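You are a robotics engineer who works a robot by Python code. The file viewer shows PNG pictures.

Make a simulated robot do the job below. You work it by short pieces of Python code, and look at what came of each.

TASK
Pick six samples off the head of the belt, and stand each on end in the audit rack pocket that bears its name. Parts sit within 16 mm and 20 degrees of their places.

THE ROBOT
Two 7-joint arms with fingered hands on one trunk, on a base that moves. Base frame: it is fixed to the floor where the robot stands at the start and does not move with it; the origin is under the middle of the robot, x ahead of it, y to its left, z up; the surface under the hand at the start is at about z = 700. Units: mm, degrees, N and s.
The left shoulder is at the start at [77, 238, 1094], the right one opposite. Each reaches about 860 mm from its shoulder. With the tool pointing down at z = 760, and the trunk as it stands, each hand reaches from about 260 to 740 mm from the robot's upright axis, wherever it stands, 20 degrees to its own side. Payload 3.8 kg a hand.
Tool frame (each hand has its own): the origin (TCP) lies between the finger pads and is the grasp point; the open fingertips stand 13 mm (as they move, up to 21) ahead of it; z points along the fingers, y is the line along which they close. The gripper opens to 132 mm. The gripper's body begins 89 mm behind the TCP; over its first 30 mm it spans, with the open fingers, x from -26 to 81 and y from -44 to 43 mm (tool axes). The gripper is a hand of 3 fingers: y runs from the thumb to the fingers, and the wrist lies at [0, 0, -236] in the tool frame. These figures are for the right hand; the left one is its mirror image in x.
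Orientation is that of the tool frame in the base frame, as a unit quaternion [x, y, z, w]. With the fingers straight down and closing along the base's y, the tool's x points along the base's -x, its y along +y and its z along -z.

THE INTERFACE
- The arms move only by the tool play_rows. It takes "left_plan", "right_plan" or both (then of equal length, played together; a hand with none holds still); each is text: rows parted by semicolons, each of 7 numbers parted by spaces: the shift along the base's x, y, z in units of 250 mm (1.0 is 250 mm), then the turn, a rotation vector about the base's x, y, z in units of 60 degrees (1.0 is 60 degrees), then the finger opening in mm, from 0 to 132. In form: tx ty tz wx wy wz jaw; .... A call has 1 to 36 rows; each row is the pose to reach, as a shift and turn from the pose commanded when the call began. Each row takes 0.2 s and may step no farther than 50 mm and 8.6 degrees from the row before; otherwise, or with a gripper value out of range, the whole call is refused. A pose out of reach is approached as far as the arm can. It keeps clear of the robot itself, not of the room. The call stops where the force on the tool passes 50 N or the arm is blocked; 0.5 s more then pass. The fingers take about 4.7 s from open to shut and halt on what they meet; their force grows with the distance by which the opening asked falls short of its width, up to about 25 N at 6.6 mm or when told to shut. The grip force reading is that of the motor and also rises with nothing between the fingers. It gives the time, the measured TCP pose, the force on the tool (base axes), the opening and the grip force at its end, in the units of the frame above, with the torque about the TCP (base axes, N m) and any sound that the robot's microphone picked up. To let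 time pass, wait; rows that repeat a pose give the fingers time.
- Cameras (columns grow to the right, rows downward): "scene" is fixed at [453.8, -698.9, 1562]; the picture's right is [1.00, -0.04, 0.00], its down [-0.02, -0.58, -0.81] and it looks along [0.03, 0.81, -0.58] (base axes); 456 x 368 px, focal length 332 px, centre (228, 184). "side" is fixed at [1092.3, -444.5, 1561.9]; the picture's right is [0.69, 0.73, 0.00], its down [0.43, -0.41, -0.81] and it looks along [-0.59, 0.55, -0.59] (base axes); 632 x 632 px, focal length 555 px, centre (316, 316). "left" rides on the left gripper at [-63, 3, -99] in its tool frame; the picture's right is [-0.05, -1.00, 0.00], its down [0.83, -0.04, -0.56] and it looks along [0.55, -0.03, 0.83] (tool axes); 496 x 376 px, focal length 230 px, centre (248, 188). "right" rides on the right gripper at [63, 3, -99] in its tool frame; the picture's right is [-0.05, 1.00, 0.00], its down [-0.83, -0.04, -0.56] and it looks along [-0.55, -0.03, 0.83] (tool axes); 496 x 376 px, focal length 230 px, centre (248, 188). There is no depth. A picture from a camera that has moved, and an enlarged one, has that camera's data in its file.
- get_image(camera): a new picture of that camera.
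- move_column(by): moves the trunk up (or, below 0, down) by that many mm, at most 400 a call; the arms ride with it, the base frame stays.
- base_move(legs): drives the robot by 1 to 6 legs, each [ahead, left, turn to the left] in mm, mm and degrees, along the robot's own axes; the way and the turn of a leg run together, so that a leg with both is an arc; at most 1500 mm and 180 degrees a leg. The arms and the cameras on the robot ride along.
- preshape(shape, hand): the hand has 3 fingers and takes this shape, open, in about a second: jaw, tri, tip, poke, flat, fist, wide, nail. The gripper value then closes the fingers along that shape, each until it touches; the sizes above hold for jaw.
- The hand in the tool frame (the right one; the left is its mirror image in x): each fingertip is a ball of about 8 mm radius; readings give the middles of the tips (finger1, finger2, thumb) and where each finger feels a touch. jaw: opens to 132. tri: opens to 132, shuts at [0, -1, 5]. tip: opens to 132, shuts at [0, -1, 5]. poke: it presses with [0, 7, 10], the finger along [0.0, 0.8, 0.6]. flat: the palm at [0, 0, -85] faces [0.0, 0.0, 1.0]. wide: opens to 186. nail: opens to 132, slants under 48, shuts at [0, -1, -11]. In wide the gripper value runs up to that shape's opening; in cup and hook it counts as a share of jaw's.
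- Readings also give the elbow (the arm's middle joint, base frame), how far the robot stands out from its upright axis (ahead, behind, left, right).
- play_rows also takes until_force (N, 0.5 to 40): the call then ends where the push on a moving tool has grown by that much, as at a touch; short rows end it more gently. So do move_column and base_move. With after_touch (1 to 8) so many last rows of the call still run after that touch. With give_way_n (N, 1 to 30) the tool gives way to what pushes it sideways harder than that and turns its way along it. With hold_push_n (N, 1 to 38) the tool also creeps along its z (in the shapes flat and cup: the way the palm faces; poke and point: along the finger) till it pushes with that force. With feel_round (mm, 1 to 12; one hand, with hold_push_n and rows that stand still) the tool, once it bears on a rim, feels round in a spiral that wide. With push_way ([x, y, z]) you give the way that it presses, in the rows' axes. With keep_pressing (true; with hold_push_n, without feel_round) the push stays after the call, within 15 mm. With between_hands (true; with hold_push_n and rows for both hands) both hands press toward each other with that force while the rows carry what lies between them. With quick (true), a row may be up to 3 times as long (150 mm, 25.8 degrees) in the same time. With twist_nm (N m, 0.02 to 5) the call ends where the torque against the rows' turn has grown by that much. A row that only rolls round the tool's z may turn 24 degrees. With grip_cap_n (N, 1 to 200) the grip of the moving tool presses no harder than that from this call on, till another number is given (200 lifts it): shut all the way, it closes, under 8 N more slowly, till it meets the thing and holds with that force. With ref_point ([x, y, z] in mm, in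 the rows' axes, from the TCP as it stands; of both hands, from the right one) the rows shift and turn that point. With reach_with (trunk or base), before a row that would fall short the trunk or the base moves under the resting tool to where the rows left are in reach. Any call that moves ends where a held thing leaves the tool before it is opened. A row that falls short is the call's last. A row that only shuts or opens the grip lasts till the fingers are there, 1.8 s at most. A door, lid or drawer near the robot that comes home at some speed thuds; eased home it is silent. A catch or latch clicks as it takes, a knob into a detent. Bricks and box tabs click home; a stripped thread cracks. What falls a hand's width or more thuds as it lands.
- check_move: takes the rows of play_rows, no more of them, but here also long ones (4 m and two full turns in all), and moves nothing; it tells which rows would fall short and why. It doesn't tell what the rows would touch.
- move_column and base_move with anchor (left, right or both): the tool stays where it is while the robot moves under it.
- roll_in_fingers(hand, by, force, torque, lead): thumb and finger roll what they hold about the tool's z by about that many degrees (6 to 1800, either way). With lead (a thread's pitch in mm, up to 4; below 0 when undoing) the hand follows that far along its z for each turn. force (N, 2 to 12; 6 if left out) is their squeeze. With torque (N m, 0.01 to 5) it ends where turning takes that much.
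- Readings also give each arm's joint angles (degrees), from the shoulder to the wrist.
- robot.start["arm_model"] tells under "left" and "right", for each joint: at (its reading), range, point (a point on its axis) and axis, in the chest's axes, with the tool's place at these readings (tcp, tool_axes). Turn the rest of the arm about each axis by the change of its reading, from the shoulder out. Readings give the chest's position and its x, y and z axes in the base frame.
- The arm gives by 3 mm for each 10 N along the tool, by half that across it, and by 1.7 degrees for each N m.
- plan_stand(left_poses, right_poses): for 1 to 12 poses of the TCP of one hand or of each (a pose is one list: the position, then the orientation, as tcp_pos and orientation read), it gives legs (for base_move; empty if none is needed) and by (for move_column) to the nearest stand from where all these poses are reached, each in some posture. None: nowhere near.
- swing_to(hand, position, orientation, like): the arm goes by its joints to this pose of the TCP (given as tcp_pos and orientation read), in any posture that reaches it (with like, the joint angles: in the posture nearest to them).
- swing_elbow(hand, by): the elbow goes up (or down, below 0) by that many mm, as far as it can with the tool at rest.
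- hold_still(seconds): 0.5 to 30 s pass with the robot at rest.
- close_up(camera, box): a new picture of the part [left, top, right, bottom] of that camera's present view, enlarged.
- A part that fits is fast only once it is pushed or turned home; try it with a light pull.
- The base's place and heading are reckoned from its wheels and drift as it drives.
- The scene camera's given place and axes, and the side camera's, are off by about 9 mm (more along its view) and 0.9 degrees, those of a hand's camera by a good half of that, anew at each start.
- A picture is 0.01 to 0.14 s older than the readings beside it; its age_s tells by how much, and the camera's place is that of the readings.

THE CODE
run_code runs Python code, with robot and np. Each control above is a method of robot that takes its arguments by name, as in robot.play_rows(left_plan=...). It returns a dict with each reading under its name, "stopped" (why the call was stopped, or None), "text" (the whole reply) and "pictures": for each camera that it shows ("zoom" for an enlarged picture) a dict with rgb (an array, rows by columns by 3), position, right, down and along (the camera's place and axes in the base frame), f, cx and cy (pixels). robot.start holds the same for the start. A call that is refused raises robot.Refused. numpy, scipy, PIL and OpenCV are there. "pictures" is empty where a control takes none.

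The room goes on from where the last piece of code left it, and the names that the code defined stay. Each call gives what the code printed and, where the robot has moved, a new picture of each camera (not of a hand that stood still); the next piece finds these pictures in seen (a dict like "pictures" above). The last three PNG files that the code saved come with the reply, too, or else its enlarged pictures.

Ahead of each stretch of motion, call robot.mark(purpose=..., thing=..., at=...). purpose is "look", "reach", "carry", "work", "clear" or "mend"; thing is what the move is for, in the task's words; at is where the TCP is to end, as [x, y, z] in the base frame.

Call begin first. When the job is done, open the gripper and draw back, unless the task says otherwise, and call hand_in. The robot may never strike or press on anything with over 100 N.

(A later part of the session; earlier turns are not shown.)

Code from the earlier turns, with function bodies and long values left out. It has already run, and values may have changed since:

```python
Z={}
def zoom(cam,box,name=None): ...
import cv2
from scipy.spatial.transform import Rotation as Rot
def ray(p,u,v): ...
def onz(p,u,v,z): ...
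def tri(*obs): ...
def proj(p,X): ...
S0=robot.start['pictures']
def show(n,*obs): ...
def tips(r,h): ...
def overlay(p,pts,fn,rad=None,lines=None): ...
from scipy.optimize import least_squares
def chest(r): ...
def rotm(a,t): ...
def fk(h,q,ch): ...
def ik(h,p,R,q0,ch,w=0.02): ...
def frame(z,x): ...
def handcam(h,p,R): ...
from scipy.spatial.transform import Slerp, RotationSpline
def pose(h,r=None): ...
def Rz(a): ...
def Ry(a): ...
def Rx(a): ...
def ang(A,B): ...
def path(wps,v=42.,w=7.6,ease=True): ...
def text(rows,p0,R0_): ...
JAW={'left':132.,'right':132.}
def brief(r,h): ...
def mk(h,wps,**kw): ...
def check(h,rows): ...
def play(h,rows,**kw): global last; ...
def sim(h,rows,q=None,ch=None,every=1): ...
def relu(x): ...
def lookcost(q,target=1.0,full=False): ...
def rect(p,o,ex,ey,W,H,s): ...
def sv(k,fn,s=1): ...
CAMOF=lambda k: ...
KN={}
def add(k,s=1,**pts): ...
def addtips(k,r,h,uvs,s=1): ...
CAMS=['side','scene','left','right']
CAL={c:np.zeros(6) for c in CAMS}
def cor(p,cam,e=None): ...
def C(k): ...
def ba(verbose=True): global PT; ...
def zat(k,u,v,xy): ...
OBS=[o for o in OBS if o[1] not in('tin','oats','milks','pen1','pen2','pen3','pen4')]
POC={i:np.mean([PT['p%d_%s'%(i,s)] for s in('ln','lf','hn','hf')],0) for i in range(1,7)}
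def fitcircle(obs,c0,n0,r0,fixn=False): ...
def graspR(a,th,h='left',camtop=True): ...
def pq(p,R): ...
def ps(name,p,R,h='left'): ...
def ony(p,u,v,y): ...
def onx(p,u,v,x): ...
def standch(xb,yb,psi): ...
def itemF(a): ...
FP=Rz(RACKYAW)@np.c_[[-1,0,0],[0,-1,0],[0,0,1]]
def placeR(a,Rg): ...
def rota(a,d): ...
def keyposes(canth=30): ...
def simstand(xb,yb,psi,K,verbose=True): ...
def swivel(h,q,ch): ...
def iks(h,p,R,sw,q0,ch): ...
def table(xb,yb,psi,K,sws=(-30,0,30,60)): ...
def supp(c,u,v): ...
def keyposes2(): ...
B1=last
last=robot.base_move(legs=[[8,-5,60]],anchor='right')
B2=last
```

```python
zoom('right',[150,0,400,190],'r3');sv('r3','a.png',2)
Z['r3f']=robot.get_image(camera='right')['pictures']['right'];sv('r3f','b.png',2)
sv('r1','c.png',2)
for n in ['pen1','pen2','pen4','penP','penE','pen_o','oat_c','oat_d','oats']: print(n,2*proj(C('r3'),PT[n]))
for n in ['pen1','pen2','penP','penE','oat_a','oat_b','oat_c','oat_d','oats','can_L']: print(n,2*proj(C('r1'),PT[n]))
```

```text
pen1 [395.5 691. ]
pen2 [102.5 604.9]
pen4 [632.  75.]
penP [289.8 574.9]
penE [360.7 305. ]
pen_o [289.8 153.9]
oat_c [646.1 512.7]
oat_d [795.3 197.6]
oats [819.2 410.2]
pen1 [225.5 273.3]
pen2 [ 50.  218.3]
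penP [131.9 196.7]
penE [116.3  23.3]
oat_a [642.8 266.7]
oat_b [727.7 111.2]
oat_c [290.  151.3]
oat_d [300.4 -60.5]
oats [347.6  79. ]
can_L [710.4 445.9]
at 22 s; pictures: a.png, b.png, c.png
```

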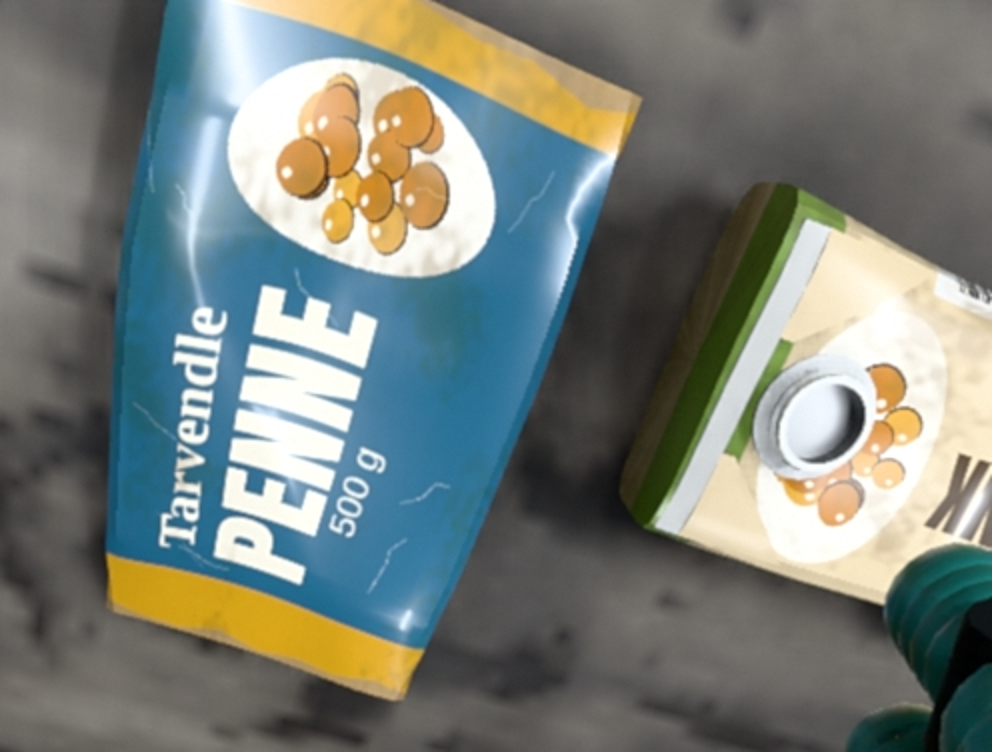

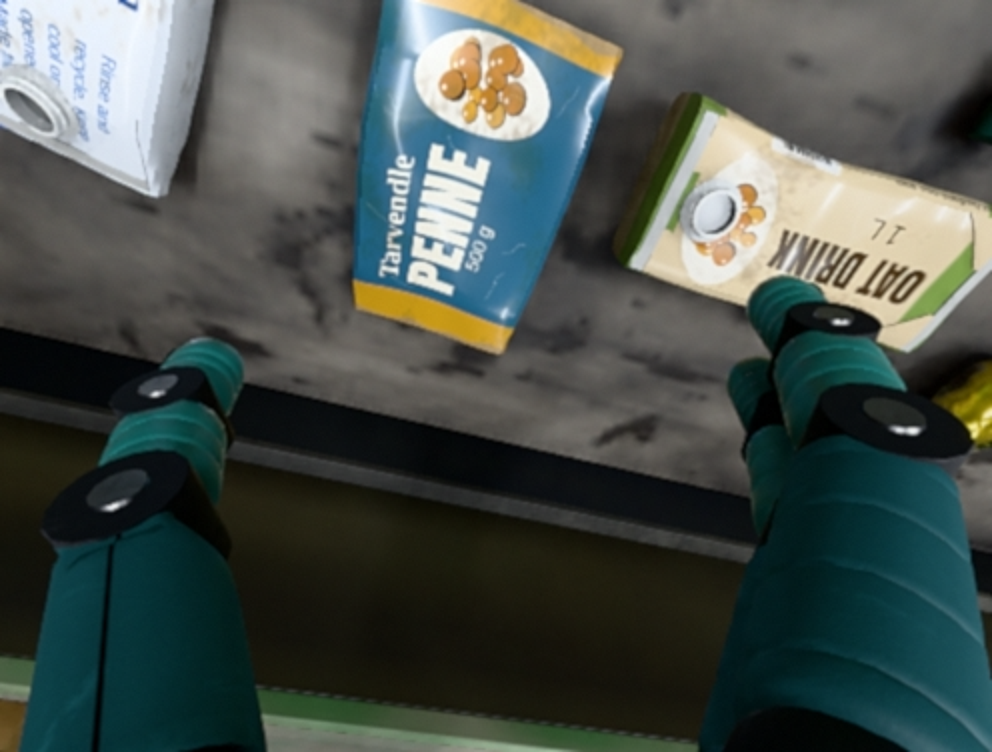

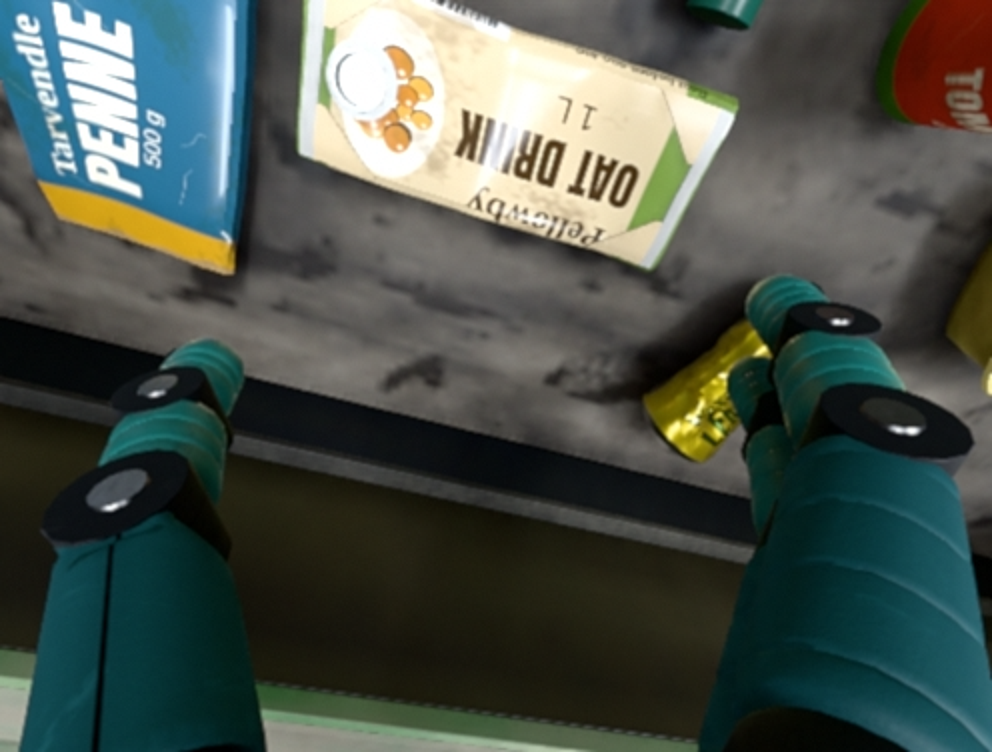

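```python
EP={};DR={0:np.zeros(3),1:np.zeros(3),2:np.zeros(3)};CUR=2
PIV=np.array([13,197,0.])
def o2w(X,d): return Rz(d[2])@(np.array(X,float)-PIV)+PIV+[d[0],d[1],0]
def w2o(X,d): return Rz(-d[2])@(np.array(X,float)-PIV-[d[0],d[1],0])+PIV
def drift(c,d):
    q=dict(c);q['position']=o2w(c['position'],d)
    for k in('right','down','along'): q[k]=Rz(d[2])@c[k]
    return q
def C(k):
    c=cor(Z[k],CAMOF(k))
    return drift(c,DR[EP.get(k,0)]) if k[0] in 'lr' else c
def addtips(k,r,h,uvs,s=1,ep=None):
    ep=CUR if ep is None else ep
    T=tips(r,h);pr=proj(C(k),np.array([o2w(t,DR[ep]) for t in T]))
    for uv in uvs:
        uv=(np.array(uv)+.5)/s
        i=np.argmin(np.linalg.norm(pr-uv,axis=1));n='%s_%.1f_%d'%(h,r['time_s'],i);KN[n]=T[i];EP[n]=ep;OBS.append((k,n,uv[0],uv[1]))
def ba(verbose=False):
    global PT,POC
    names=sorted({o[1] for o in OBS if o[1] not in KN});eps=[e for e in DR if e>0];ne=3*len(eps)
    X0=np.array([tri(*[(C(k),u,v) for k,n_,u,v in OBS if n_==n])[0] for n in names])
    keys=sorted({o[0] for o in OBS});alln=names+list(KN);idx={k:[i for i,o in enumerate(OBS) if o[0]==k] for k in keys}
    pi=np.array([alln.index(o[1]) for o in OBS]);UV=np.array([o[2:] for o in OBS]);sg=np.array([1.0 if o[1] in KN else .6 for o in OBS])
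    def f(x):
        E=dict(zip(CAMS,x[:24].reshape(4,6)));D=dict(zip(eps,x[24:24+ne].reshape(-1,3)));D[0]=np.zeros(3)
        RD={e:rotm([0,0,1],np.radians(D[e][2])) for e in D}
        P=np.r_[x[24+ne:].reshape(-1,3),[RD[EP.get(n,0)]@(KN[n]-PIV)+PIV+np.r_[D[EP.get(n,0)][:2],0] for n in KN]];r=np.zeros((len(OBS),2))
        for k in keys:
            c=cor(Z[k],CAMOF(k),E[CAMOF(k)])
            if k[0] in 'lr' and EP.get(k,0): c=drift(c,D[EP[k]])
            X=P[pi[idx[k]]];d=(X-c['position'])@c['along'];r[idx[k]]=(proj(c,X)-UV[idx[k]])*(d/c['f']/sg[idx[k]])[:,None]
        pri=[E[c]/(np.array([6,6,9,.6,.6,.6])*(1 if c in('side','scene') else .55)) for c in CAMS]+[D[e]/[10,10,1] for e in eps]
        return np.r_[r.ravel(),np.concatenate(pri)]
    s=least_squares(f,np.r_[np.concatenate([CAL[c] for c in CAMS]),np.concatenate([DR[e] for e in eps]),X0.ravel()],loss='soft_l1',f_scale=1.5,max_nfev=15)
    for c,e in zip(CAMS,s.x[:24].reshape(4,6)): CAL[c]=e;print(c,np.round(e,2).tolist())
    for e,d in zip(eps,s.x[24:24+ne].reshape(-1,3)): DR[e]=d;print('drift',e,np.round(d,2).tolist())
    PT=dict(zip(names,s.x[24+ne:].reshape(-1,3)))
    rr=s.fun[:2*len(OBS)].reshape(-1,2);print('rms',rr.std())
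    for o,e in zip(OBS,rr):
        if np.linalg.norm(e)>2.2: print('  big',o,e)
    POC={i:np.mean([PT['p%d_%s'%(i,s)] for s in('ln','lf','hn','hf')],0) for i in range(1,7)};print(POC)
EP.update(l3=1,r2=1,r3=2,r3f=2)
add('r1',2,pen1=(233,275),pen2=(58,219),penP=(141,197),penE=(126,22),oat_a=(651,267),oat_b=(735,113),oat_c=(301,152),oats=(359,78))
add('l3',2,p6_ln=(555,253),p6_lf=(735,234),p6_hn=(635,705),p6_hf=(769,693),p5_ln=(58,366),p5_lf=(386,332),p5_hn=(217,699),p5_hf=(484,678),rack_lf=(833,193),rack_hf=(846,705))
add('r2',2,pen1=(499,706),pen2=(211,612),pen4=(756,112),penP=(403,590),penE=(488,324),pen_o=(418,175),oat_c=(760,539),oat_d=(920,236),oats=(932,437))
add('r3',2,pen1=(402,701),pen2=(110,610),pen4=(644,96),penP=(301,584),penE=(378,317),pen_o=(302,167),oat_c=(655,527),oat_d=(806,218),oats=(826,423))
addtips('s_rt2',B1,'right',[(350,541),(238,504),(535,109)],ep=1)
addtips('s_rt3',B2,'right',[(314,559),(204,521),(514,127)]);addtips('s_lt3',B2,'left',[(283,522),(353,521)]);addtips('c_rt3',B2,'right',[(566,642),(476,665),(244,308)],2)
print(2*proj(C('r3f'),tips(B2,'right')))
addtips('r3f',B2,'right',[(203,374),(790,315),(762,388)],2)
ba()
for n in sorted(PT):
    if n.startswith('pen'): print(n,PT[n])
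c=C('r3')
print('near edge');
for u,v in [(644,96),(600,220),(560,330),(520,440),(480,535),(422,650),(402,701)]: print(onz(c,u/2,v/2,713))
print('far edge')
for u,v in [(170,0),(145,140),(122,250),(113,350),(107,550),(110,610)]: print(onz(c,u/2,v/2,720))
```

```text
[[787.7 306.6]
 [762.2 388.2]
 [198.3 376.8]]
side [-3.32, -2.21, -3.46, -0.17, 0.22, 0.09]
scene [3.67, 1.04, 3.92, -0.29, 0.0, -0.02]
left [3.17, -4.16, -5.51, 0.27, 0.34, 0.55]
right [2.8, -1.68, -0.91, 0.14, -0.01, -0.19]
drift 1 [2.05, -1.35, -0.04]
drift 2 [3.26, -1.46, 0.16]
rms 0.5760391284619902
  big ('l2_c', 'p6_hf', 359.5, 342.5) [-1.  -2.6]
  big ('s_rt2', 'right_13.3_1', np.float64(238.5), np.float64(504.5)) [-2.5 -0.1]
  big ('c_rt3', 'right_22.0_0', np.float64(283.25), np.float64(321.25)) [ 2.6 -1.6]
{1: array([296.1, 432.2, 985.7]), 2: array([297. , 542.8, 985.6]), 3: array([298.5, 646.2, 985.7]), 4: array([299.6, 732.8, 985.8]), 5: array([300.7, 819.1, 985.4]), 6: array([301.6, 902.1, 985.3])}
pen1 [524.2 172.2 717.3]
pen2 [526.  280.5 708.6]
pen3 [717.2 284.1 720.8]
pen4 [714.7 162.9 710.3]
penE [646.3 216.1 724.2]
penP [562.1 218.5 725.4]
pen_o [675.1 244.1 725.3]
pen_y1 [550.8 282.3 715.4]
pen_y2 [702.4 283.8 722. ]
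near edge
[714.3 163.2 713. ]
[685.3 163.  713. ]
[656.  163.1 713. ]
[622.9 163.3 713. ]
[590.1 165.1 713. ]
[543.7 171.  713. ]
[521.2 171.9 713. ]
far edge
[699.5 283.  720. ]
[669.6 285.1 720. ]
[642.6 287.9 720. ]
[616.1 287.4 720. ]
[554.  282.4 720. ]
[532.6 279.  720. ]
at 22 s; pictures: none, as the robot has not moved
```

```python
def planez(k1,k2,o,W,H,zs):
    out=[]
    for z in zs:
        a,b=[cv2.cvtColor(rect(C(k) if isinstance(k,str) else k,[o[0],o[1],z],[1,0,0],[0,1,0],W,H,1),cv2.COLOR_RGB2GRAY).astype(np.float32) for k in(k1,k2)]
        a=cv2.GaussianBlur(a,(0,0),1.5)-cv2.GaussianBlur(a,(0,0),8);b=cv2.GaussianBlur(b,(0,0),1.5)-cv2.GaussianBlur(b,(0,0),8)
        out.append(np.corrcoef(a.ravel(),b.ravel())[0,1])
    i=int(np.argmax(out));return zs[i],round(out[i],3)
zs=np.arange(690,712,.5);sd=cor(S0['side'],'side')
print(planez('r3f',sd,[540,300],120,50,zs),planez('r1',sd,[490,-40],60,180,zs),planez(cor(S0['right'],'right'),sd,[490,-80],60,200,zs),planez(cor(S0['right'],'right'),sd,[770,-10],100,60,zs))
def W(p,R,j):
    d=DR[CUR];return (w2o(p,d),Rz(-d[2])@R,j)
def wpose(h='right',r=None):
    p,R=pose(h,r);d=DR[CUR];return o2w(p,d),Rz(d[2])@R
Rg=graspR([1,0],8,'right');pg=np.array([661,224.6,720.])
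rows=mk('right',[W(pg+[0,0,70],Rg,132),W(pg,Rg,132)]);check('right',rows);sim('right',rows,every=3)
```

```text
(np.float64(702.0), np.float64(0.939)) (np.float64(699.5), np.float64(0.986)) (np.float64(701.0), np.float64(0.943)) (np.float64(701.5), np.float64(0.962))
6 rows: every row is in reach
right fingertips at the last pose, as now bent (base frame): [[668.0, 150.0, 712.0], [644.0, 150.0, 715.0], [656.0, 299.0, 715.0]]
0 [631.9 212.3 887.5] [ 88.  125.4 -81.  113.7 108.5 -70.8 140.6] 0.0 elb [ 499.2  -35.  1217.1]
3 [657.8 224.3 767.8] [ 80.  109.7 -90.8  97.8 113.8 -57.8 146.7] 0.0 elb [ 548.    23.6 1171.7]
5 [657.8 224.3 720. ] [ 76.5 104.5 -93.5  94.6 113.8 -51.4 145.8] 0.0 elb [ 559.1   41.1 1150.6]
at 22 s; pictures: scene, side
```

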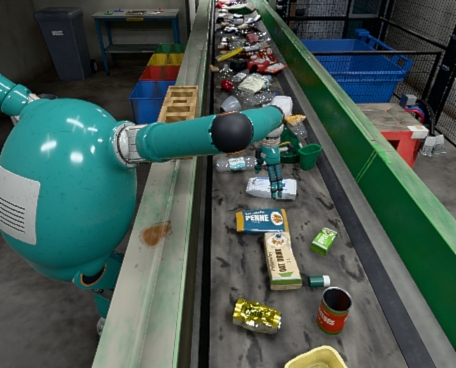

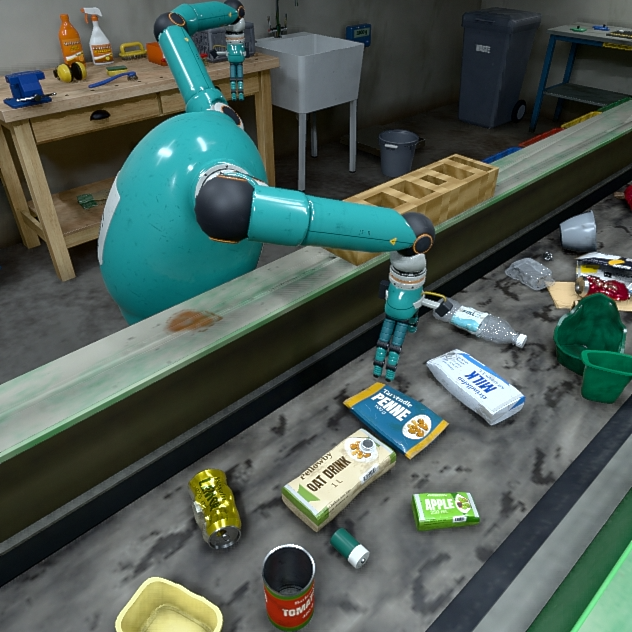

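```python
robot.mark(purpose='reach',thing='penne box',at=[658,224,720])
r=play('right',mk('right',[W(pg+[-3,-1,80],Rg,132),W(pg+[0,0,32],Rg,132)]))
print(wpose()[0],[o2w(t,DR[CUR]) for t in tips(last,'right')])
def zw(cam,X,size,name):
    """zoom on a world point, box 'size' mm wide"""
    p=robot.get_image(camera=cam)['pictures'][cam] if cam in('left','right') else S0[cam]
    c=cor(p,cam);u,v=proj(c,X);s=size/2*c['f']/((np.array(X)-c['position'])@c['along']);H,Wd=p['rgb'].shape[:2];t=s*H/Wd
    u=np.clip(u,s,Wd-s);v=np.clip(v,t,H-t)
    zoom(cam,[int(max(0,u-s)),int(max(0,v-t)),int(min(Wd,u+s)),int(min(H,v+t))],name);EP[name]=CUR;return C(name)
zw('side',pg+[0,0,20],260,'s_t');sv('s_t','a.png',1.3)
```

```text
t 23.5 stopped: None | pos [658.3 223.7 750.1] z [-0.144, 0.002, -0.99] x [0.99, -0.004, -0.144] | F [-0.5, 0.7, -0.8] T [-0.02, 0.0, 0.02] gap 131.7 grip 0.0
  q [76.7, 107.8, -89.9, 96.6, 114.1, -55.3, 146.2] elbow [552.5, 30.5, 1164.9] chest [29.8, 225.1, 1095.5] base [13.1, 197.3, 58.8]
   right joints allow a turn about the tool's z of [20.0, -310.0]
[661.5 224.  750.1] [array([672.6, 150.5, 744.1]), array([648.3, 149.8, 746.9]), array([660.9, 298.8, 746.7])]
at 23 s; pictures: scene, right, side, a.png
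```

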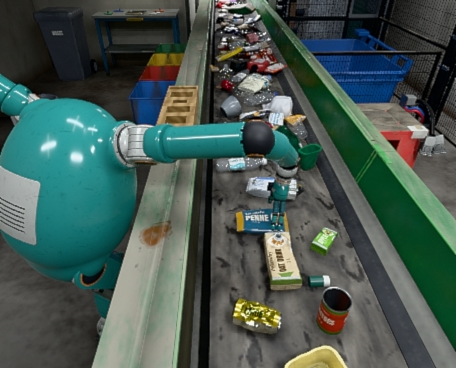

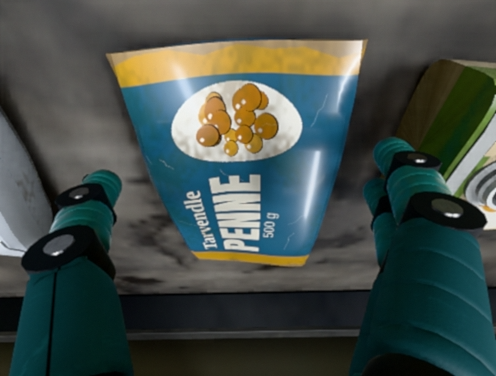

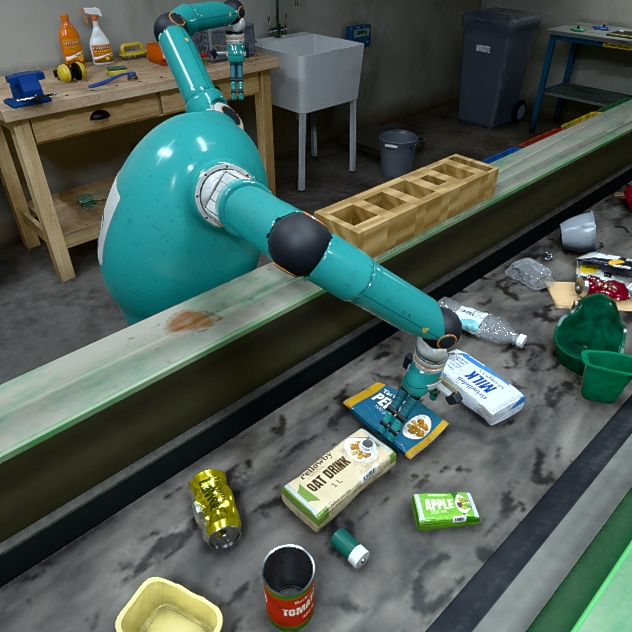

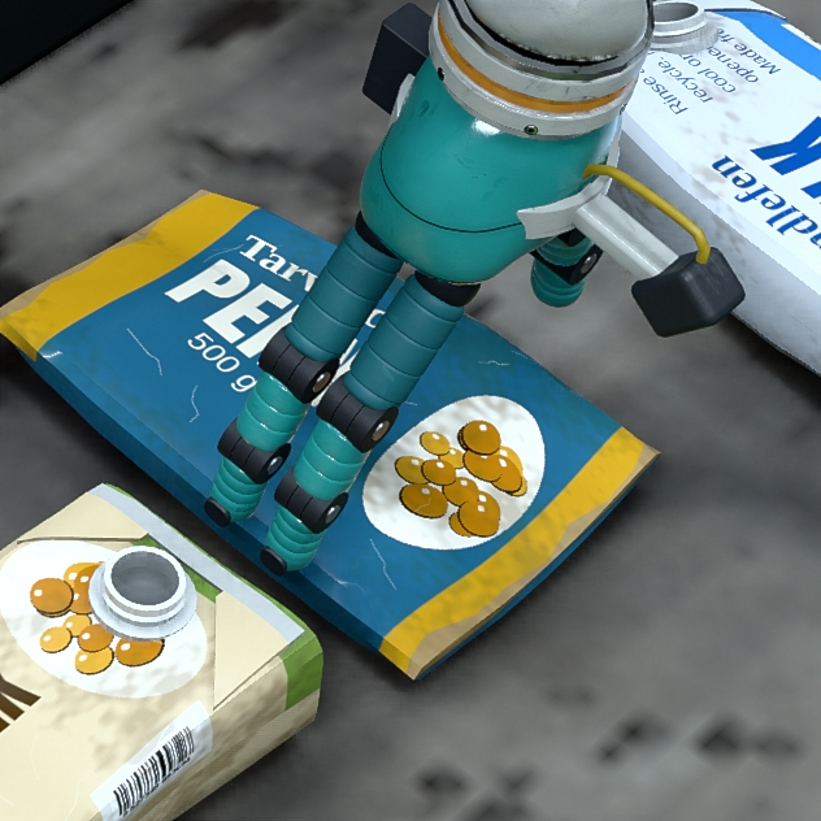

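```python
def grab(name,cam='right'):
    Z[name]=robot.get_image(camera=cam)['pictures'][cam];EP[name]=CUR;return C(name)
c=grab('r4');H4=last
for n in ['pen1','pen2','pen3','pen4','penP','penE','pen_o','pen_y1','pen_y2']: print(n,2*proj(c,PT[n]))
sv('r4','a.png',2)
print(1.3*proj(C('s_t'),np.array([o2w(t,DR[CUR]) for t in tips(last,'right')])))
```

```text
pen1 [607.7 528.1]
pen2 [396.7 517.4]
pen3 [206.7 110.1]
pen4 [729.2  81.3]
penP [514.6 502.9]
penE [515.3 351.2]
pen_o [411.9 277. ]
pen_y1 [380.3 502.1]
pen_y2 [234.2 179.1]
[[290.4 548.7]
 [228.8 499.7]
 [556.7 283.2]]
at 23 s; pictures: a.png
```

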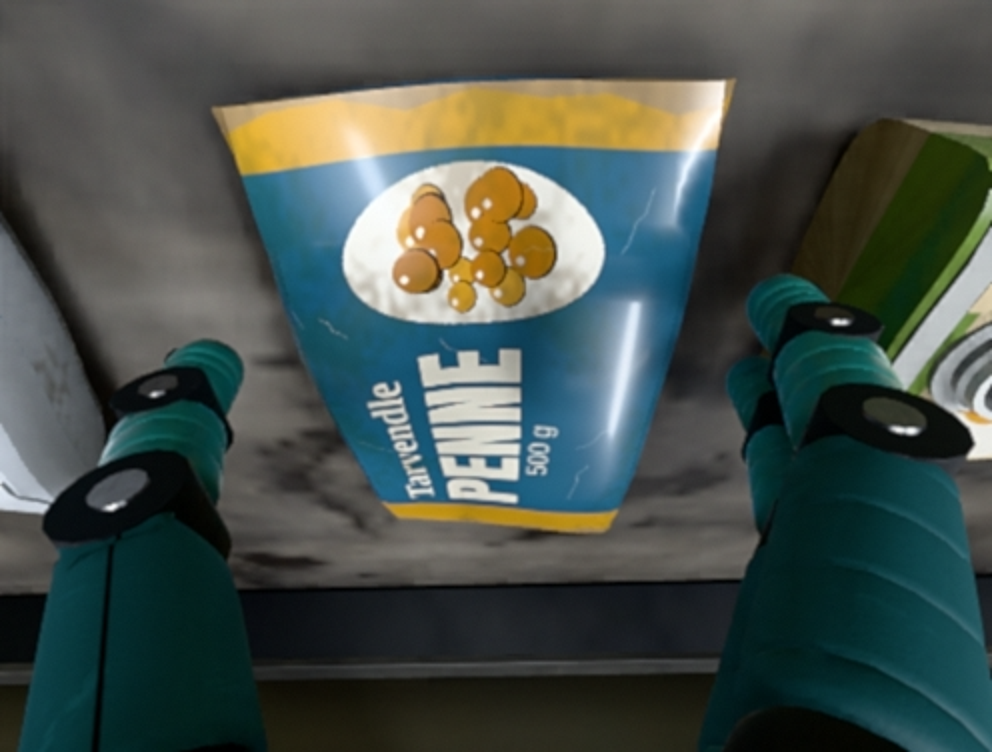

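```python
add('r4',2,pen1=(607,533),pen2=(397,518),pen3=(212,107),pen4=(736,79),penP=(517,504),penE=(521,349),pen_o=(416,271),pen_y1=(383,503),pen_y2=(242,176))
pg=np.array([661,224.0,719.5])
r=play('right',mk('right',[W(pg,Rg,132)],v=12),until_force=6)
print(wpose()[0])
def grip(j,n=1,**kw):
    p,R=pose('right');return play('right',[(p,R,j)]*n,**kw)
if r['stopped'] is None:
    r=grip(0,grip_cap_n=14);print(r['text'])
zw('side',pg+[-30,0,10],280,'s_t');sv('s_t','a.png',1.3)
```

```text
t 25.1 stopped: None | pos [657.6 223.4 719.7] z [-0.136, 0.002, -0.991] x [0.991, -0.002, -0.136] | F [-0.6, -0.4, 0.2] T [0.0, 0.0, 0.0] gap 131.7 grip 0.0
  q [74.2, 104.7, -91.0, 95.1, 113.0, -51.2, 146.6] elbow [559.1, 36.7, 1147.8] chest [29.9, 225.2, 1095.5] base [13.1, 197.4, 58.8]
   right joints allow a turn about the tool's z of [20.0, -320.0]
[660.8 223.7 719.7]
t 26.6 stopped: None | pos [657.7 223.2 720.1] z [-0.132, 0.002, -0.991] x [0.991, -0.002, -0.132] | F [0.0, 0.0, 0.2] T [0.0, -0.03, -0.03] gap 119.4 grip 13.7
  q [74.2, 104.7, -91.0, 95.2, 113.0, -51.2, 146.7] elbow [559.1, 36.7, 1147.8] chest [29.8, 225.2, 1095.5] base [13.2, 197.3, 58.8]
   left_mean force [-0.02, 0.25, -0.13]
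   right_mean force [0.16, -0.05, 0.02]
   right_touch [[12.3, 60.3, 4.6], [-10.9, 60.2, 5.5], [0.6, -61.6, 4.0]]
   right joints allow a turn about the tool's z of [20.0, -320.0]
time_s: 26.6
left_tcp_pos: [-499.9, 712.9, 1064.8]
left_orientation: [0.91, 0.414, 0.001, 0.004]
left_ft_force: [-0.4, 0.0, 0.0]
left_mean force: [-0.02, 0.25, -0.13]
left_wrist_torque: [0.0, 0.0, 0.01]
left_finger_gap: 132.0
left_grasp_force: 0.0
left_shape: jaw
left_fingertips: [[-12.2, 74.4, 5.1], [11.8, 73.5, 4.9], [-0.1, -75.5, 4.3]]
left_joint angles: [71.4, 145.0, -74.8, 76.6, -49.6, 89.2, 34.8]
left_elbow: [-405.2, 430.9, 1286.6]
right_tcp_pos: [657.7, 223.2, 720.1]
right_orientation: [0.998, -0.001, -0.066, -0.001]
right_ft_force: [0.0, 0.0, 0.2]
right_mean force: [0.16, -0.05, 0.02]
right_wrist_torque: [0.0, -0.03, -0.03]
right_finger_gap: 119.4
right_grasp_force: 13.7
right_shape: jaw
right_fingertips: [[12.5, 65.8, 5.7], [-11.9, 64.7, 5.8], [0.2, -67.2, 5.1]]
right_touch: [[12.3, 60.3, 4.6], [-10.9, 60.2, 5.5], [0.6, -61.6, 4.0]]
right_joint angles: [74.2, 104.7, -91.0, 95.2, 113.0, -51.2, 146.7]
right_elbow: [559.1, 36.7, 1147.8]
right joints allow a turn about the tool's z of: [20.0, -320.0]
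trunk travel left (down, up): [-395.0, 86.0]
robot x, y, heading: [13.2, 197.3, 58.8]
stands out: [432.0, 280.0, 792.0, 633.0]
chest position: [29.8, 225.2, 1095.5]
chest axes: [[0.4704, 0.7794, -0.4139], [-0.8561, 0.5168, 0.0], [0.2139, 0.3543, 0.9103]]
at 27 s; pictures: scene, right, side, a.png
```

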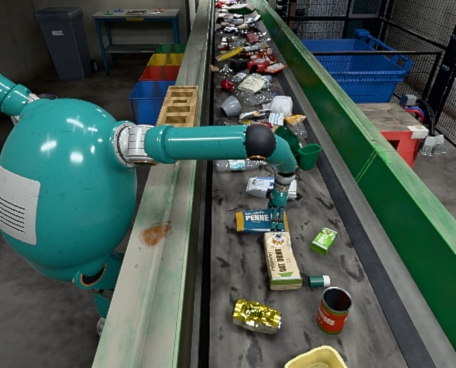

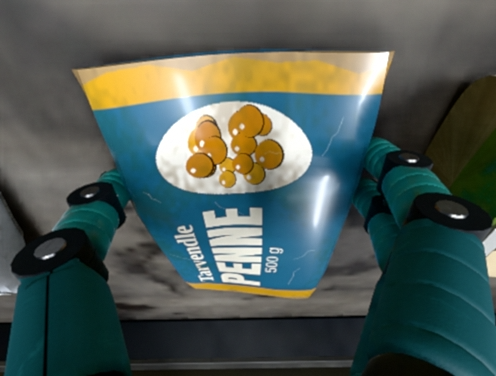

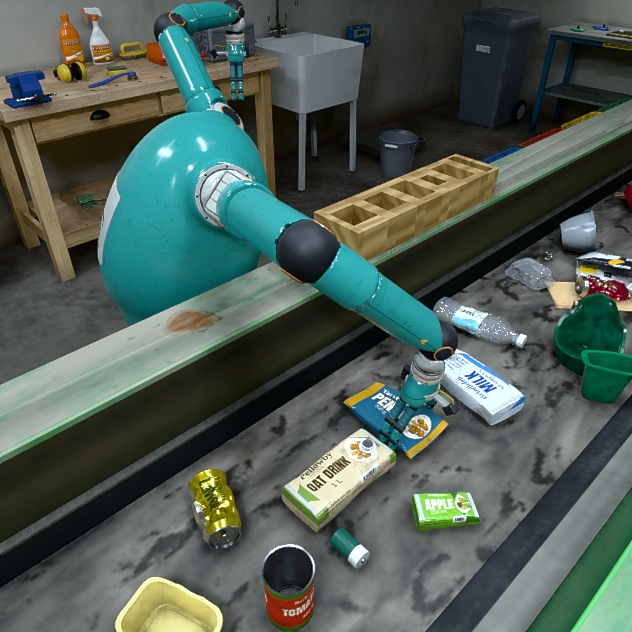

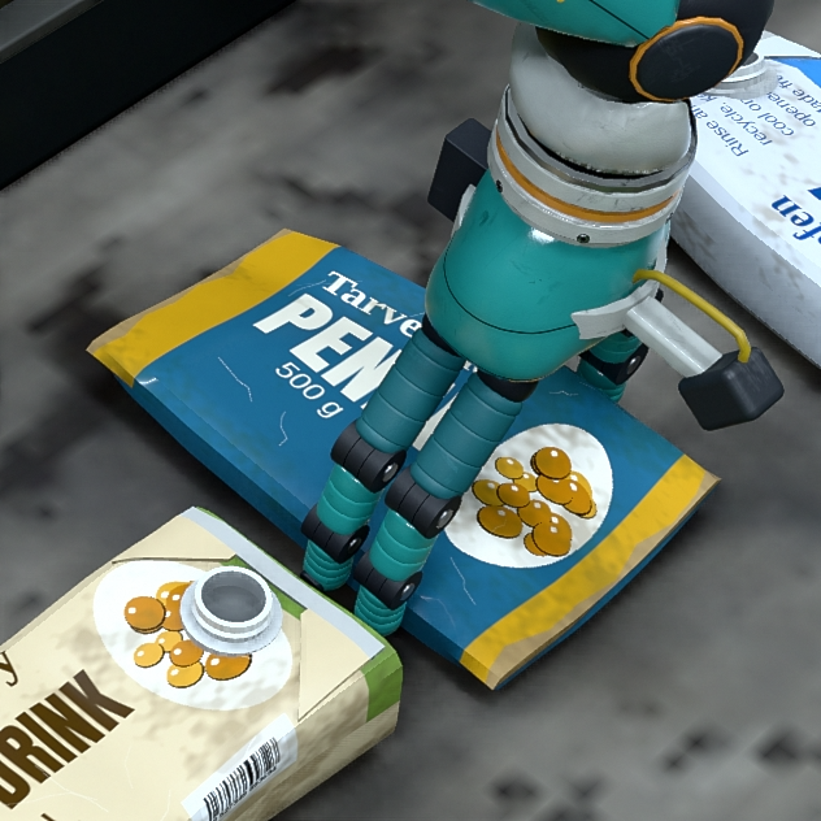

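```python
G={}
def boxpts(c,F,dims,n=(5,3,7)):
    g=np.stack(np.meshgrid(*[np.linspace(-.5,.5,k) for k in n]),-1).reshape(-1,3)*dims
    return c+g@F.T
OBST={'ledge':([215,-2000,0],[385,3000,901]),'skirt':([385,-2000,0],[440,3000,770]),'rack':([222,373,900],[374,937,986]),'belt':([385,-2000,0],[1100,3000,701]),
 'clutter':([440,650,700],[1000,3000,840]),'green':([760,520,700],[1000,800,830]),'bottle':([480,570,700],[690,650,770]),'milk':([578,350,700],[792,482,756]),'oat':([611,-73,700],[704,130,762]),
 'apple':([772,56,700],[882,176,734]),'tin':([723,-222,700],[799,-147,812]),'battery':([718,-85,700],[782,-45,736]),'can':([490,-228,700],[628,-120,767]),'tub':([570,-430,700],[740,-290,790])}
def handpts(p,R,gap=132):
    L=[];g=gap/2+8
    for x in(-12,12): L+=[([x,g,5],8),([x,g,-20],12),([x,g*.6+22,-48],13),([x,35,-85],14)]
    L+=[([0,-g,5],8),([0,-g,-20],12),([0,-g*.6-22,-48],14),([0,-35,-85],14)]
    L+=[([0,y,-110],29) for y in(-17,17)]+[([0,0,-140],34),([0,0,-175],36),([0,0,-205],36),([0,0,-236],36),([66,3,-104],20),([-36,0,-120],18)]
    return np.array([p+R@np.array(a,float) for a,_ in L]),np.array([b for _,b in L])
def sdf(X,lo,hi):
    q=np.maximum(np.array(lo)-X,X-np.array(hi));return np.linalg.norm(np.maximum(q,0),axis=1)+np.minimum(q.max(1),0)
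def clear(rows,held=None,skip=(),gap=None,q=None,ch=None):
    q=np.array(last['right_joint angles'] if q is None else q);ch=ch or chest(last);d=DR[CUR]
    for i,(p,R,j) in enumerate(rows):
        q,e=ik('right',p,R,q,ch);P=fk('right',q,ch)[2];pw=o2w(p,d);Rw=Rz(d[2])@R
        parts={'hand':handpts(pw,Rw,gap or j),'arm':(np.array([o2w(x,d) for x in np.r_[np.linspace(P[1],P[3],8),np.linspace(P[3],P[5],8)]]),np.r_[[50]*8,np.linspace(48,36,8)])}
        if held is not None: parts['obj']=(pw+held@Rw.T,0)
        s=''
        for k,(X,rad) in parts.items():
            m=min((float((sdf(X,*b)-rad).min()),n) for n,b in OBST.items() if n not in skip);s+=' %s %d %s;'%(k,m[0],m[1])
        print(i,np.round(pw),np.round(q),'e%.0f'%e,'elbz',round(P[3][2]),s)
    return q
def hold(name,c,a,dims):
    p,R=wpose();F=itemF(a)
    G.update(name=name,c=R.T@(np.array(c)-p),F=R.T@F,dims=np.array(dims,float),c0=np.array(c,float),F0=F,p0=p,R0=R);G['pts']=boxpts(G['c'],G['F'],G['dims'])
def placepose(pk,zb,off=(0,0)):
    R=FP@G['F'].T;c=np.r_[POC[pk][:2]+off,zb+G['dims'][2]/2];return c-R@G['c'],R
hold('penne',[620.7,225.3,713.6],[1,0],[125,25,193]);grab('r5')
ph,Rp=placepose(6,1003);print(ph,np.round(Rp,3).tolist())
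def sl(A,B,t): return Slerp([0,1],Rot.from_matrix([A,B]))(t).as_matrix()
p0,Rq=wpose()
wps=[W(p0+[0,0,60],Rq,0),W([645,300,900],Rz(30)@Ry(-12)@Rq,0),W([540,600,1085],Rz(62)@Ry(-50)@Rq,0),W(ph+[45,-35,14],Rz(86)@Ry(-84)@Rq,0),W(ph,Rp,0)]
rows=mk('right',wps,v=45);check('right',rows);clear(rows,G['pts'],gap=120)
```

```text
[ 303.2  895.6 1139.7] [[0.0, 1.0, 0.009], [0.132, -0.009, 0.991], [0.991, 0.001, -0.132]]
24 rows: every row is in reach
right fingertips at the last pose, as now bent (base frame): [[367.0, 903.0, 1151.0], [366.0, 900.0, 1127.0], [234.0, 903.0, 1139.0]]
0 [661. 224. 742.] [ 76. 107. -90.  97. 113. -54. 147.] e0 elbz 1162  hand 13 oat; arm 141 ledge; obj 22 belt;
1 [661. 224. 786.] [ 78. 112. -87. 100. 113. -60. 147.] e0 elbz 1180  hand 23 oat; arm 142 ledge; obj 32 oat;
2 [659. 232. 818.] [ 81. 115. -84. 104. 110. -63. 144.] e0 elbz 1191  hand 53 oat; arm 142 ledge; obj 47 oat;
3 [656. 250. 847.] [ 83. 116. -80. 107. 107. -66. 142.] e0 elbz 1196  hand 85 milk; arm 143 ledge; obj 72 oat;
4 [651. 273. 872.] [ 86. 115. -77. 109. 104. -70. 141.] e0 elbz 1197  hand 105 milk; arm 144 ledge; obj 90 skirt;
5 [646. 298. 897.] [ 89. 114. -73. 111. 102. -74. 139.] e0 elbz 1195  hand 128 milk; arm 145 ledge; obj 101 skirt;
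6 [638. 328. 928.] [ 92. 114. -70. 113. 100. -74. 139.] e0 elbz 1196  hand 160 milk; arm 146 ledge; obj 106 ledge;
7 [628. 362. 955.] [ 95. 111. -66. 115.  98. -76. 141.] e0 elbz 1195  hand 186 milk; arm 146 ledge; obj 101 ledge;
8 [617. 398. 980.] [ 98. 108. -64. 115.  95. -77. 142.] e0 elbz 1191  hand 181 rack; arm 147 ledge; obj 98 ledge;
9 [ 606.  434. 1003.] [101. 103. -62. 115.  92. -78. 144.] e0 elbz 1187  hand 170 rack; arm 148 ledge; obj 97 ledge;
10 [ 593.  471. 1025.] [103.  98. -60. 115.  88. -79. 144.] e0 elbz 1184  hand 160 rack; arm 149 ledge; obj 92 rack;
11 [ 579.  509. 1045.] [106.  93. -60. 113.  85. -80. 145.] e0 elbz 1182  hand 152 rack; arm 150 ledge; obj 84 rack;
12 [ 564.  547. 1063.] [108.  88. -59. 112.  80. -80. 145.] e0 elbz 1181  hand 145 rack; arm 151 ledge; obj 77 rack;
13 [ 547.  585. 1079.] [111.  83. -60. 110.  76. -79. 144.] e0 elbz 1181  hand 138 rack; arm 152 ledge; obj 69 rack;
14 [ 528.  623. 1093.] [112.  78. -60. 108.  71. -76. 144.] e0 elbz 1179  hand 133 rack; arm 152 ledge; obj 57 rack;
15 [ 507.  661. 1107.] [112.  73. -60. 105.  67. -73. 145.] e0 elbz 1176  hand 131 rack; arm 152 ledge; obj 42 rack;
16 [ 484.  697. 1119.] [113.  68. -60. 103.  63. -69. 145.] e0 elbz 1173  hand 132 rack; arm 153 ledge; obj 28 rack;
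17 [ 459.  732. 1130.] [114.  63. -61. 100.  58. -66. 145.] e0 elbz 1169  hand 137 rack; arm 153 ledge; obj 16 rack;
18 [ 433.  767. 1140.] [114.  58. -61.  96.  53. -62. 146.] e0 elbz 1164  hand 145 rack; arm 153 ledge; obj 20 rack;
19 [ 404.  801. 1147.] [114.  53. -62.  92.  48. -57. 146.] e0 elbz 1158  hand 153 rack; arm 143 rack; obj 25 rack;
20 [ 374.  834. 1152.] [114.  47. -62.  87.  42. -52. 147.] e0 elbz 1149  hand 149 rack; arm 126 rack; obj 28 rack;
21 [ 343.  866. 1153.] [114.  41. -63.  82.  35. -46. 148.] e0 elbz 1137  hand 140 rack; arm 108 rack; obj 29 rack;
22 [ 317.  886. 1145.] [112.  36. -62.  78.  28. -43. 150.] e0 elbz 1121  hand 125 rack; arm 91 rack; obj 22 rack;
23 [ 303.  896. 1140.] [111.  34. -62.  76.  24. -41. 152.] e0 elbz 1112  hand 115 rack; arm 81 rack; obj 17 rack;
at 27 s; pictures: scene, side
```

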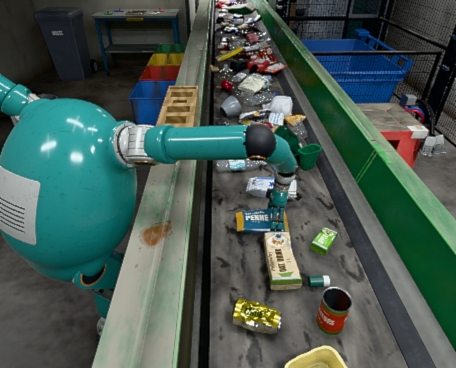

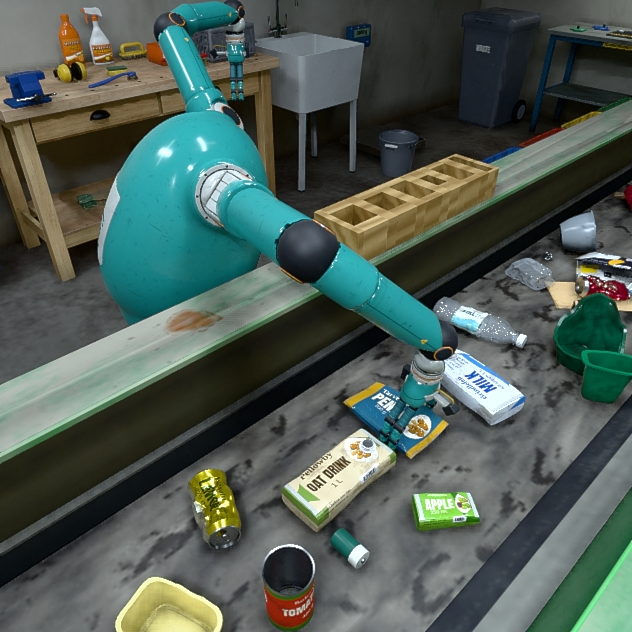

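```python
robot.mark(purpose='carry',thing='penne box',at=[302,896,1044])
r=play('right',mk('right',wps[:2],v=40))
c=grab('r6');sv('r5','a.png',2);sv('r6','b.png',2)
```

```text
t 28.4 stopped: stopped in row 7 (right hand): the held thing left the tool; the commanded pose is now the measured one | pos [641.8 281.5 885. ] z [0.036, 0.02, -0.999] x [0.903, 0.427, 0.042] | F [-0.8, 0.6, 0.8] T [-0.04, -0.01, 0.03] gap 92.6 grip 0.0
  q [84.7, 115.5, -72.4, 110.7, 103.5, -71.8, 140.4] elbow [536.0, 5.0, 1201.4] chest [29.9, 225.4, 1095.5] base [13.1, 197.4, 58.8]
   right joints allow a turn about the tool's z of [30.0, -310.0]
   stopped in row 7 (right hand) the held thing left the tool; the commanded pose is now the measured one
at 29 s; pictures: scene, right, side, a.png, b.png
```

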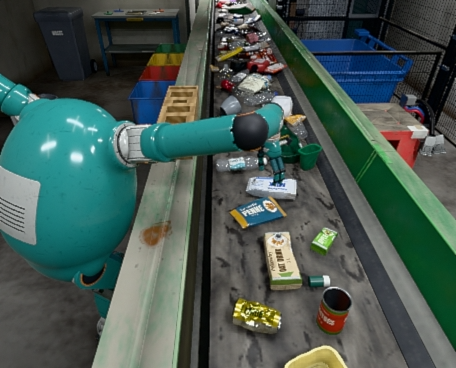

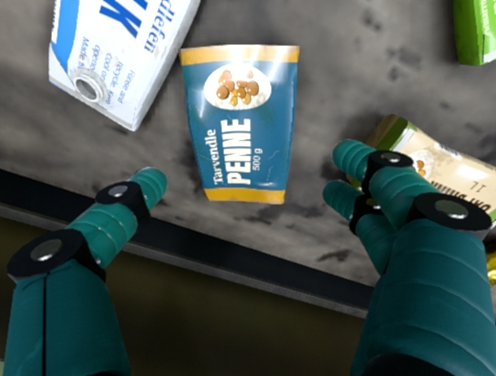

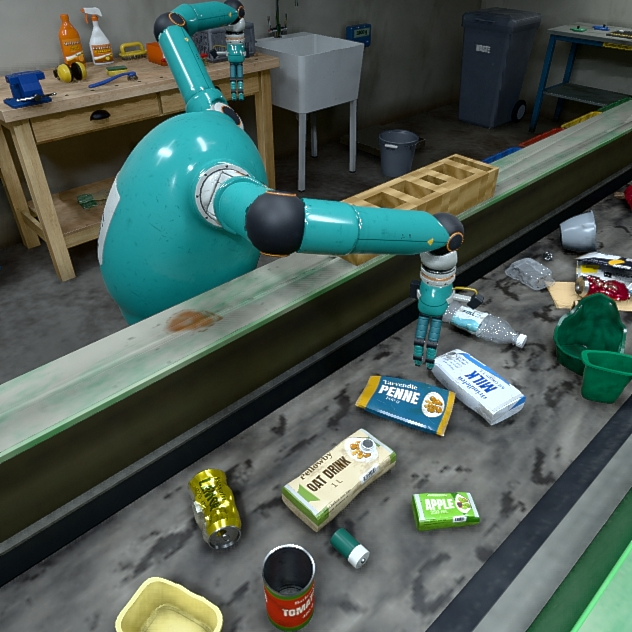

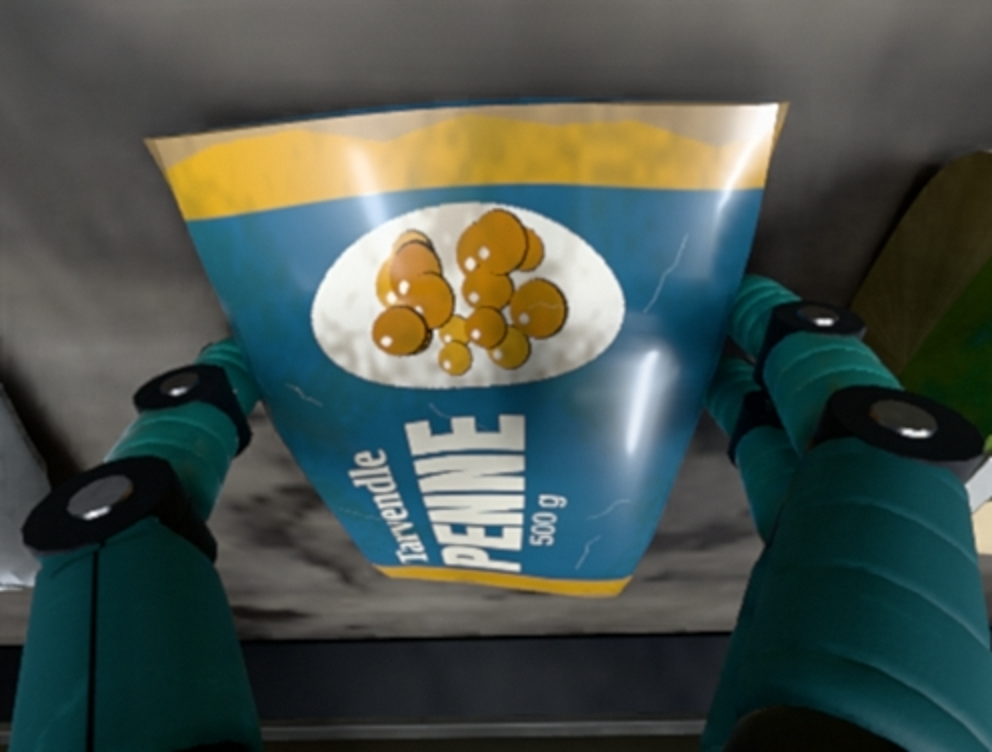

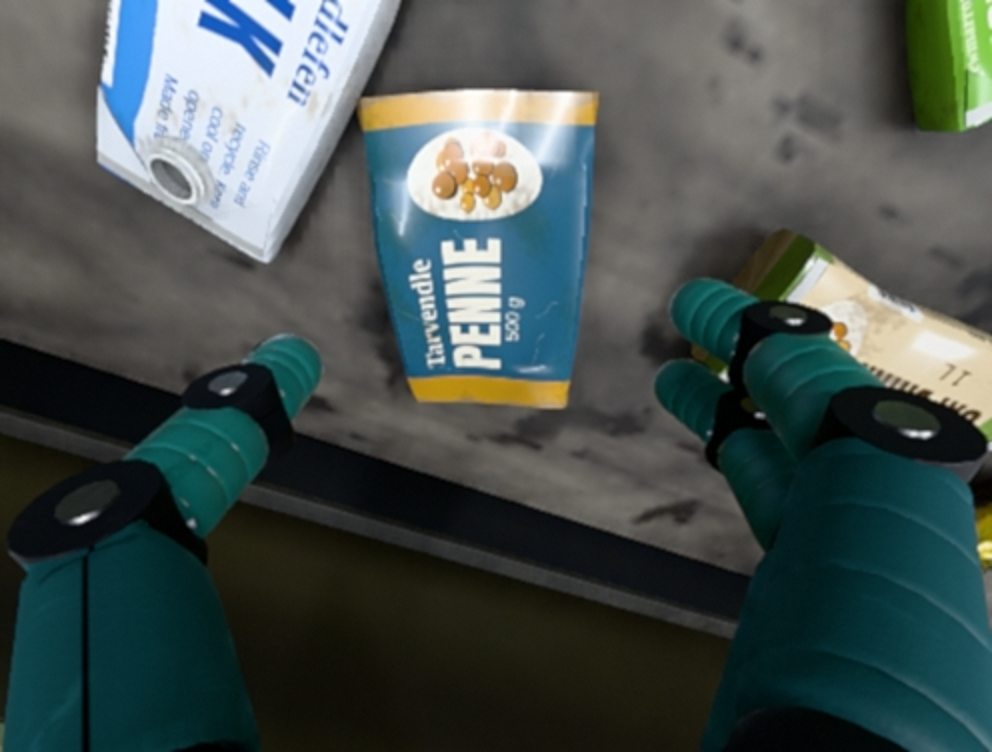

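```python
print(last['text'][:200]);print([l for l in last['text'].split('\n') if 'sound' in l or 'heard' in l or 'right_fing' in l])
JAW['right']=92.6
zw('side',[615,270,715],260,'s_pen2');sv('s_pen2','a.png',1.5)
zw('scene',[615,270,715],280,'c_pen2');sv('c_pen2','b.png',2)
zoom('right',[125,35,360,213],'r7');EP['r7']=CUR;sv('r7','c.png',2)
```

```text
time_s: 28.4
left_tcp_pos: [-499.9, 713.0, 1064.7]
left_orientation: [0.91, 0.414, 0.001, 0.004]
left_ft_force: [-0.6, 0.3, 0.0]
left_wrist_torque: [0.03, -0.02, 0.04]
left_finger_gap: 132.0
left_gras
['right_finger_gap: 92.6', 'right_fingertips: [[11.1, 55.7, 6.1], [-12.0, 54.8, 5.0], [0.0, -55.5, 5.0]]']
at 32 s; pictures: a.png, b.png, c.png
```

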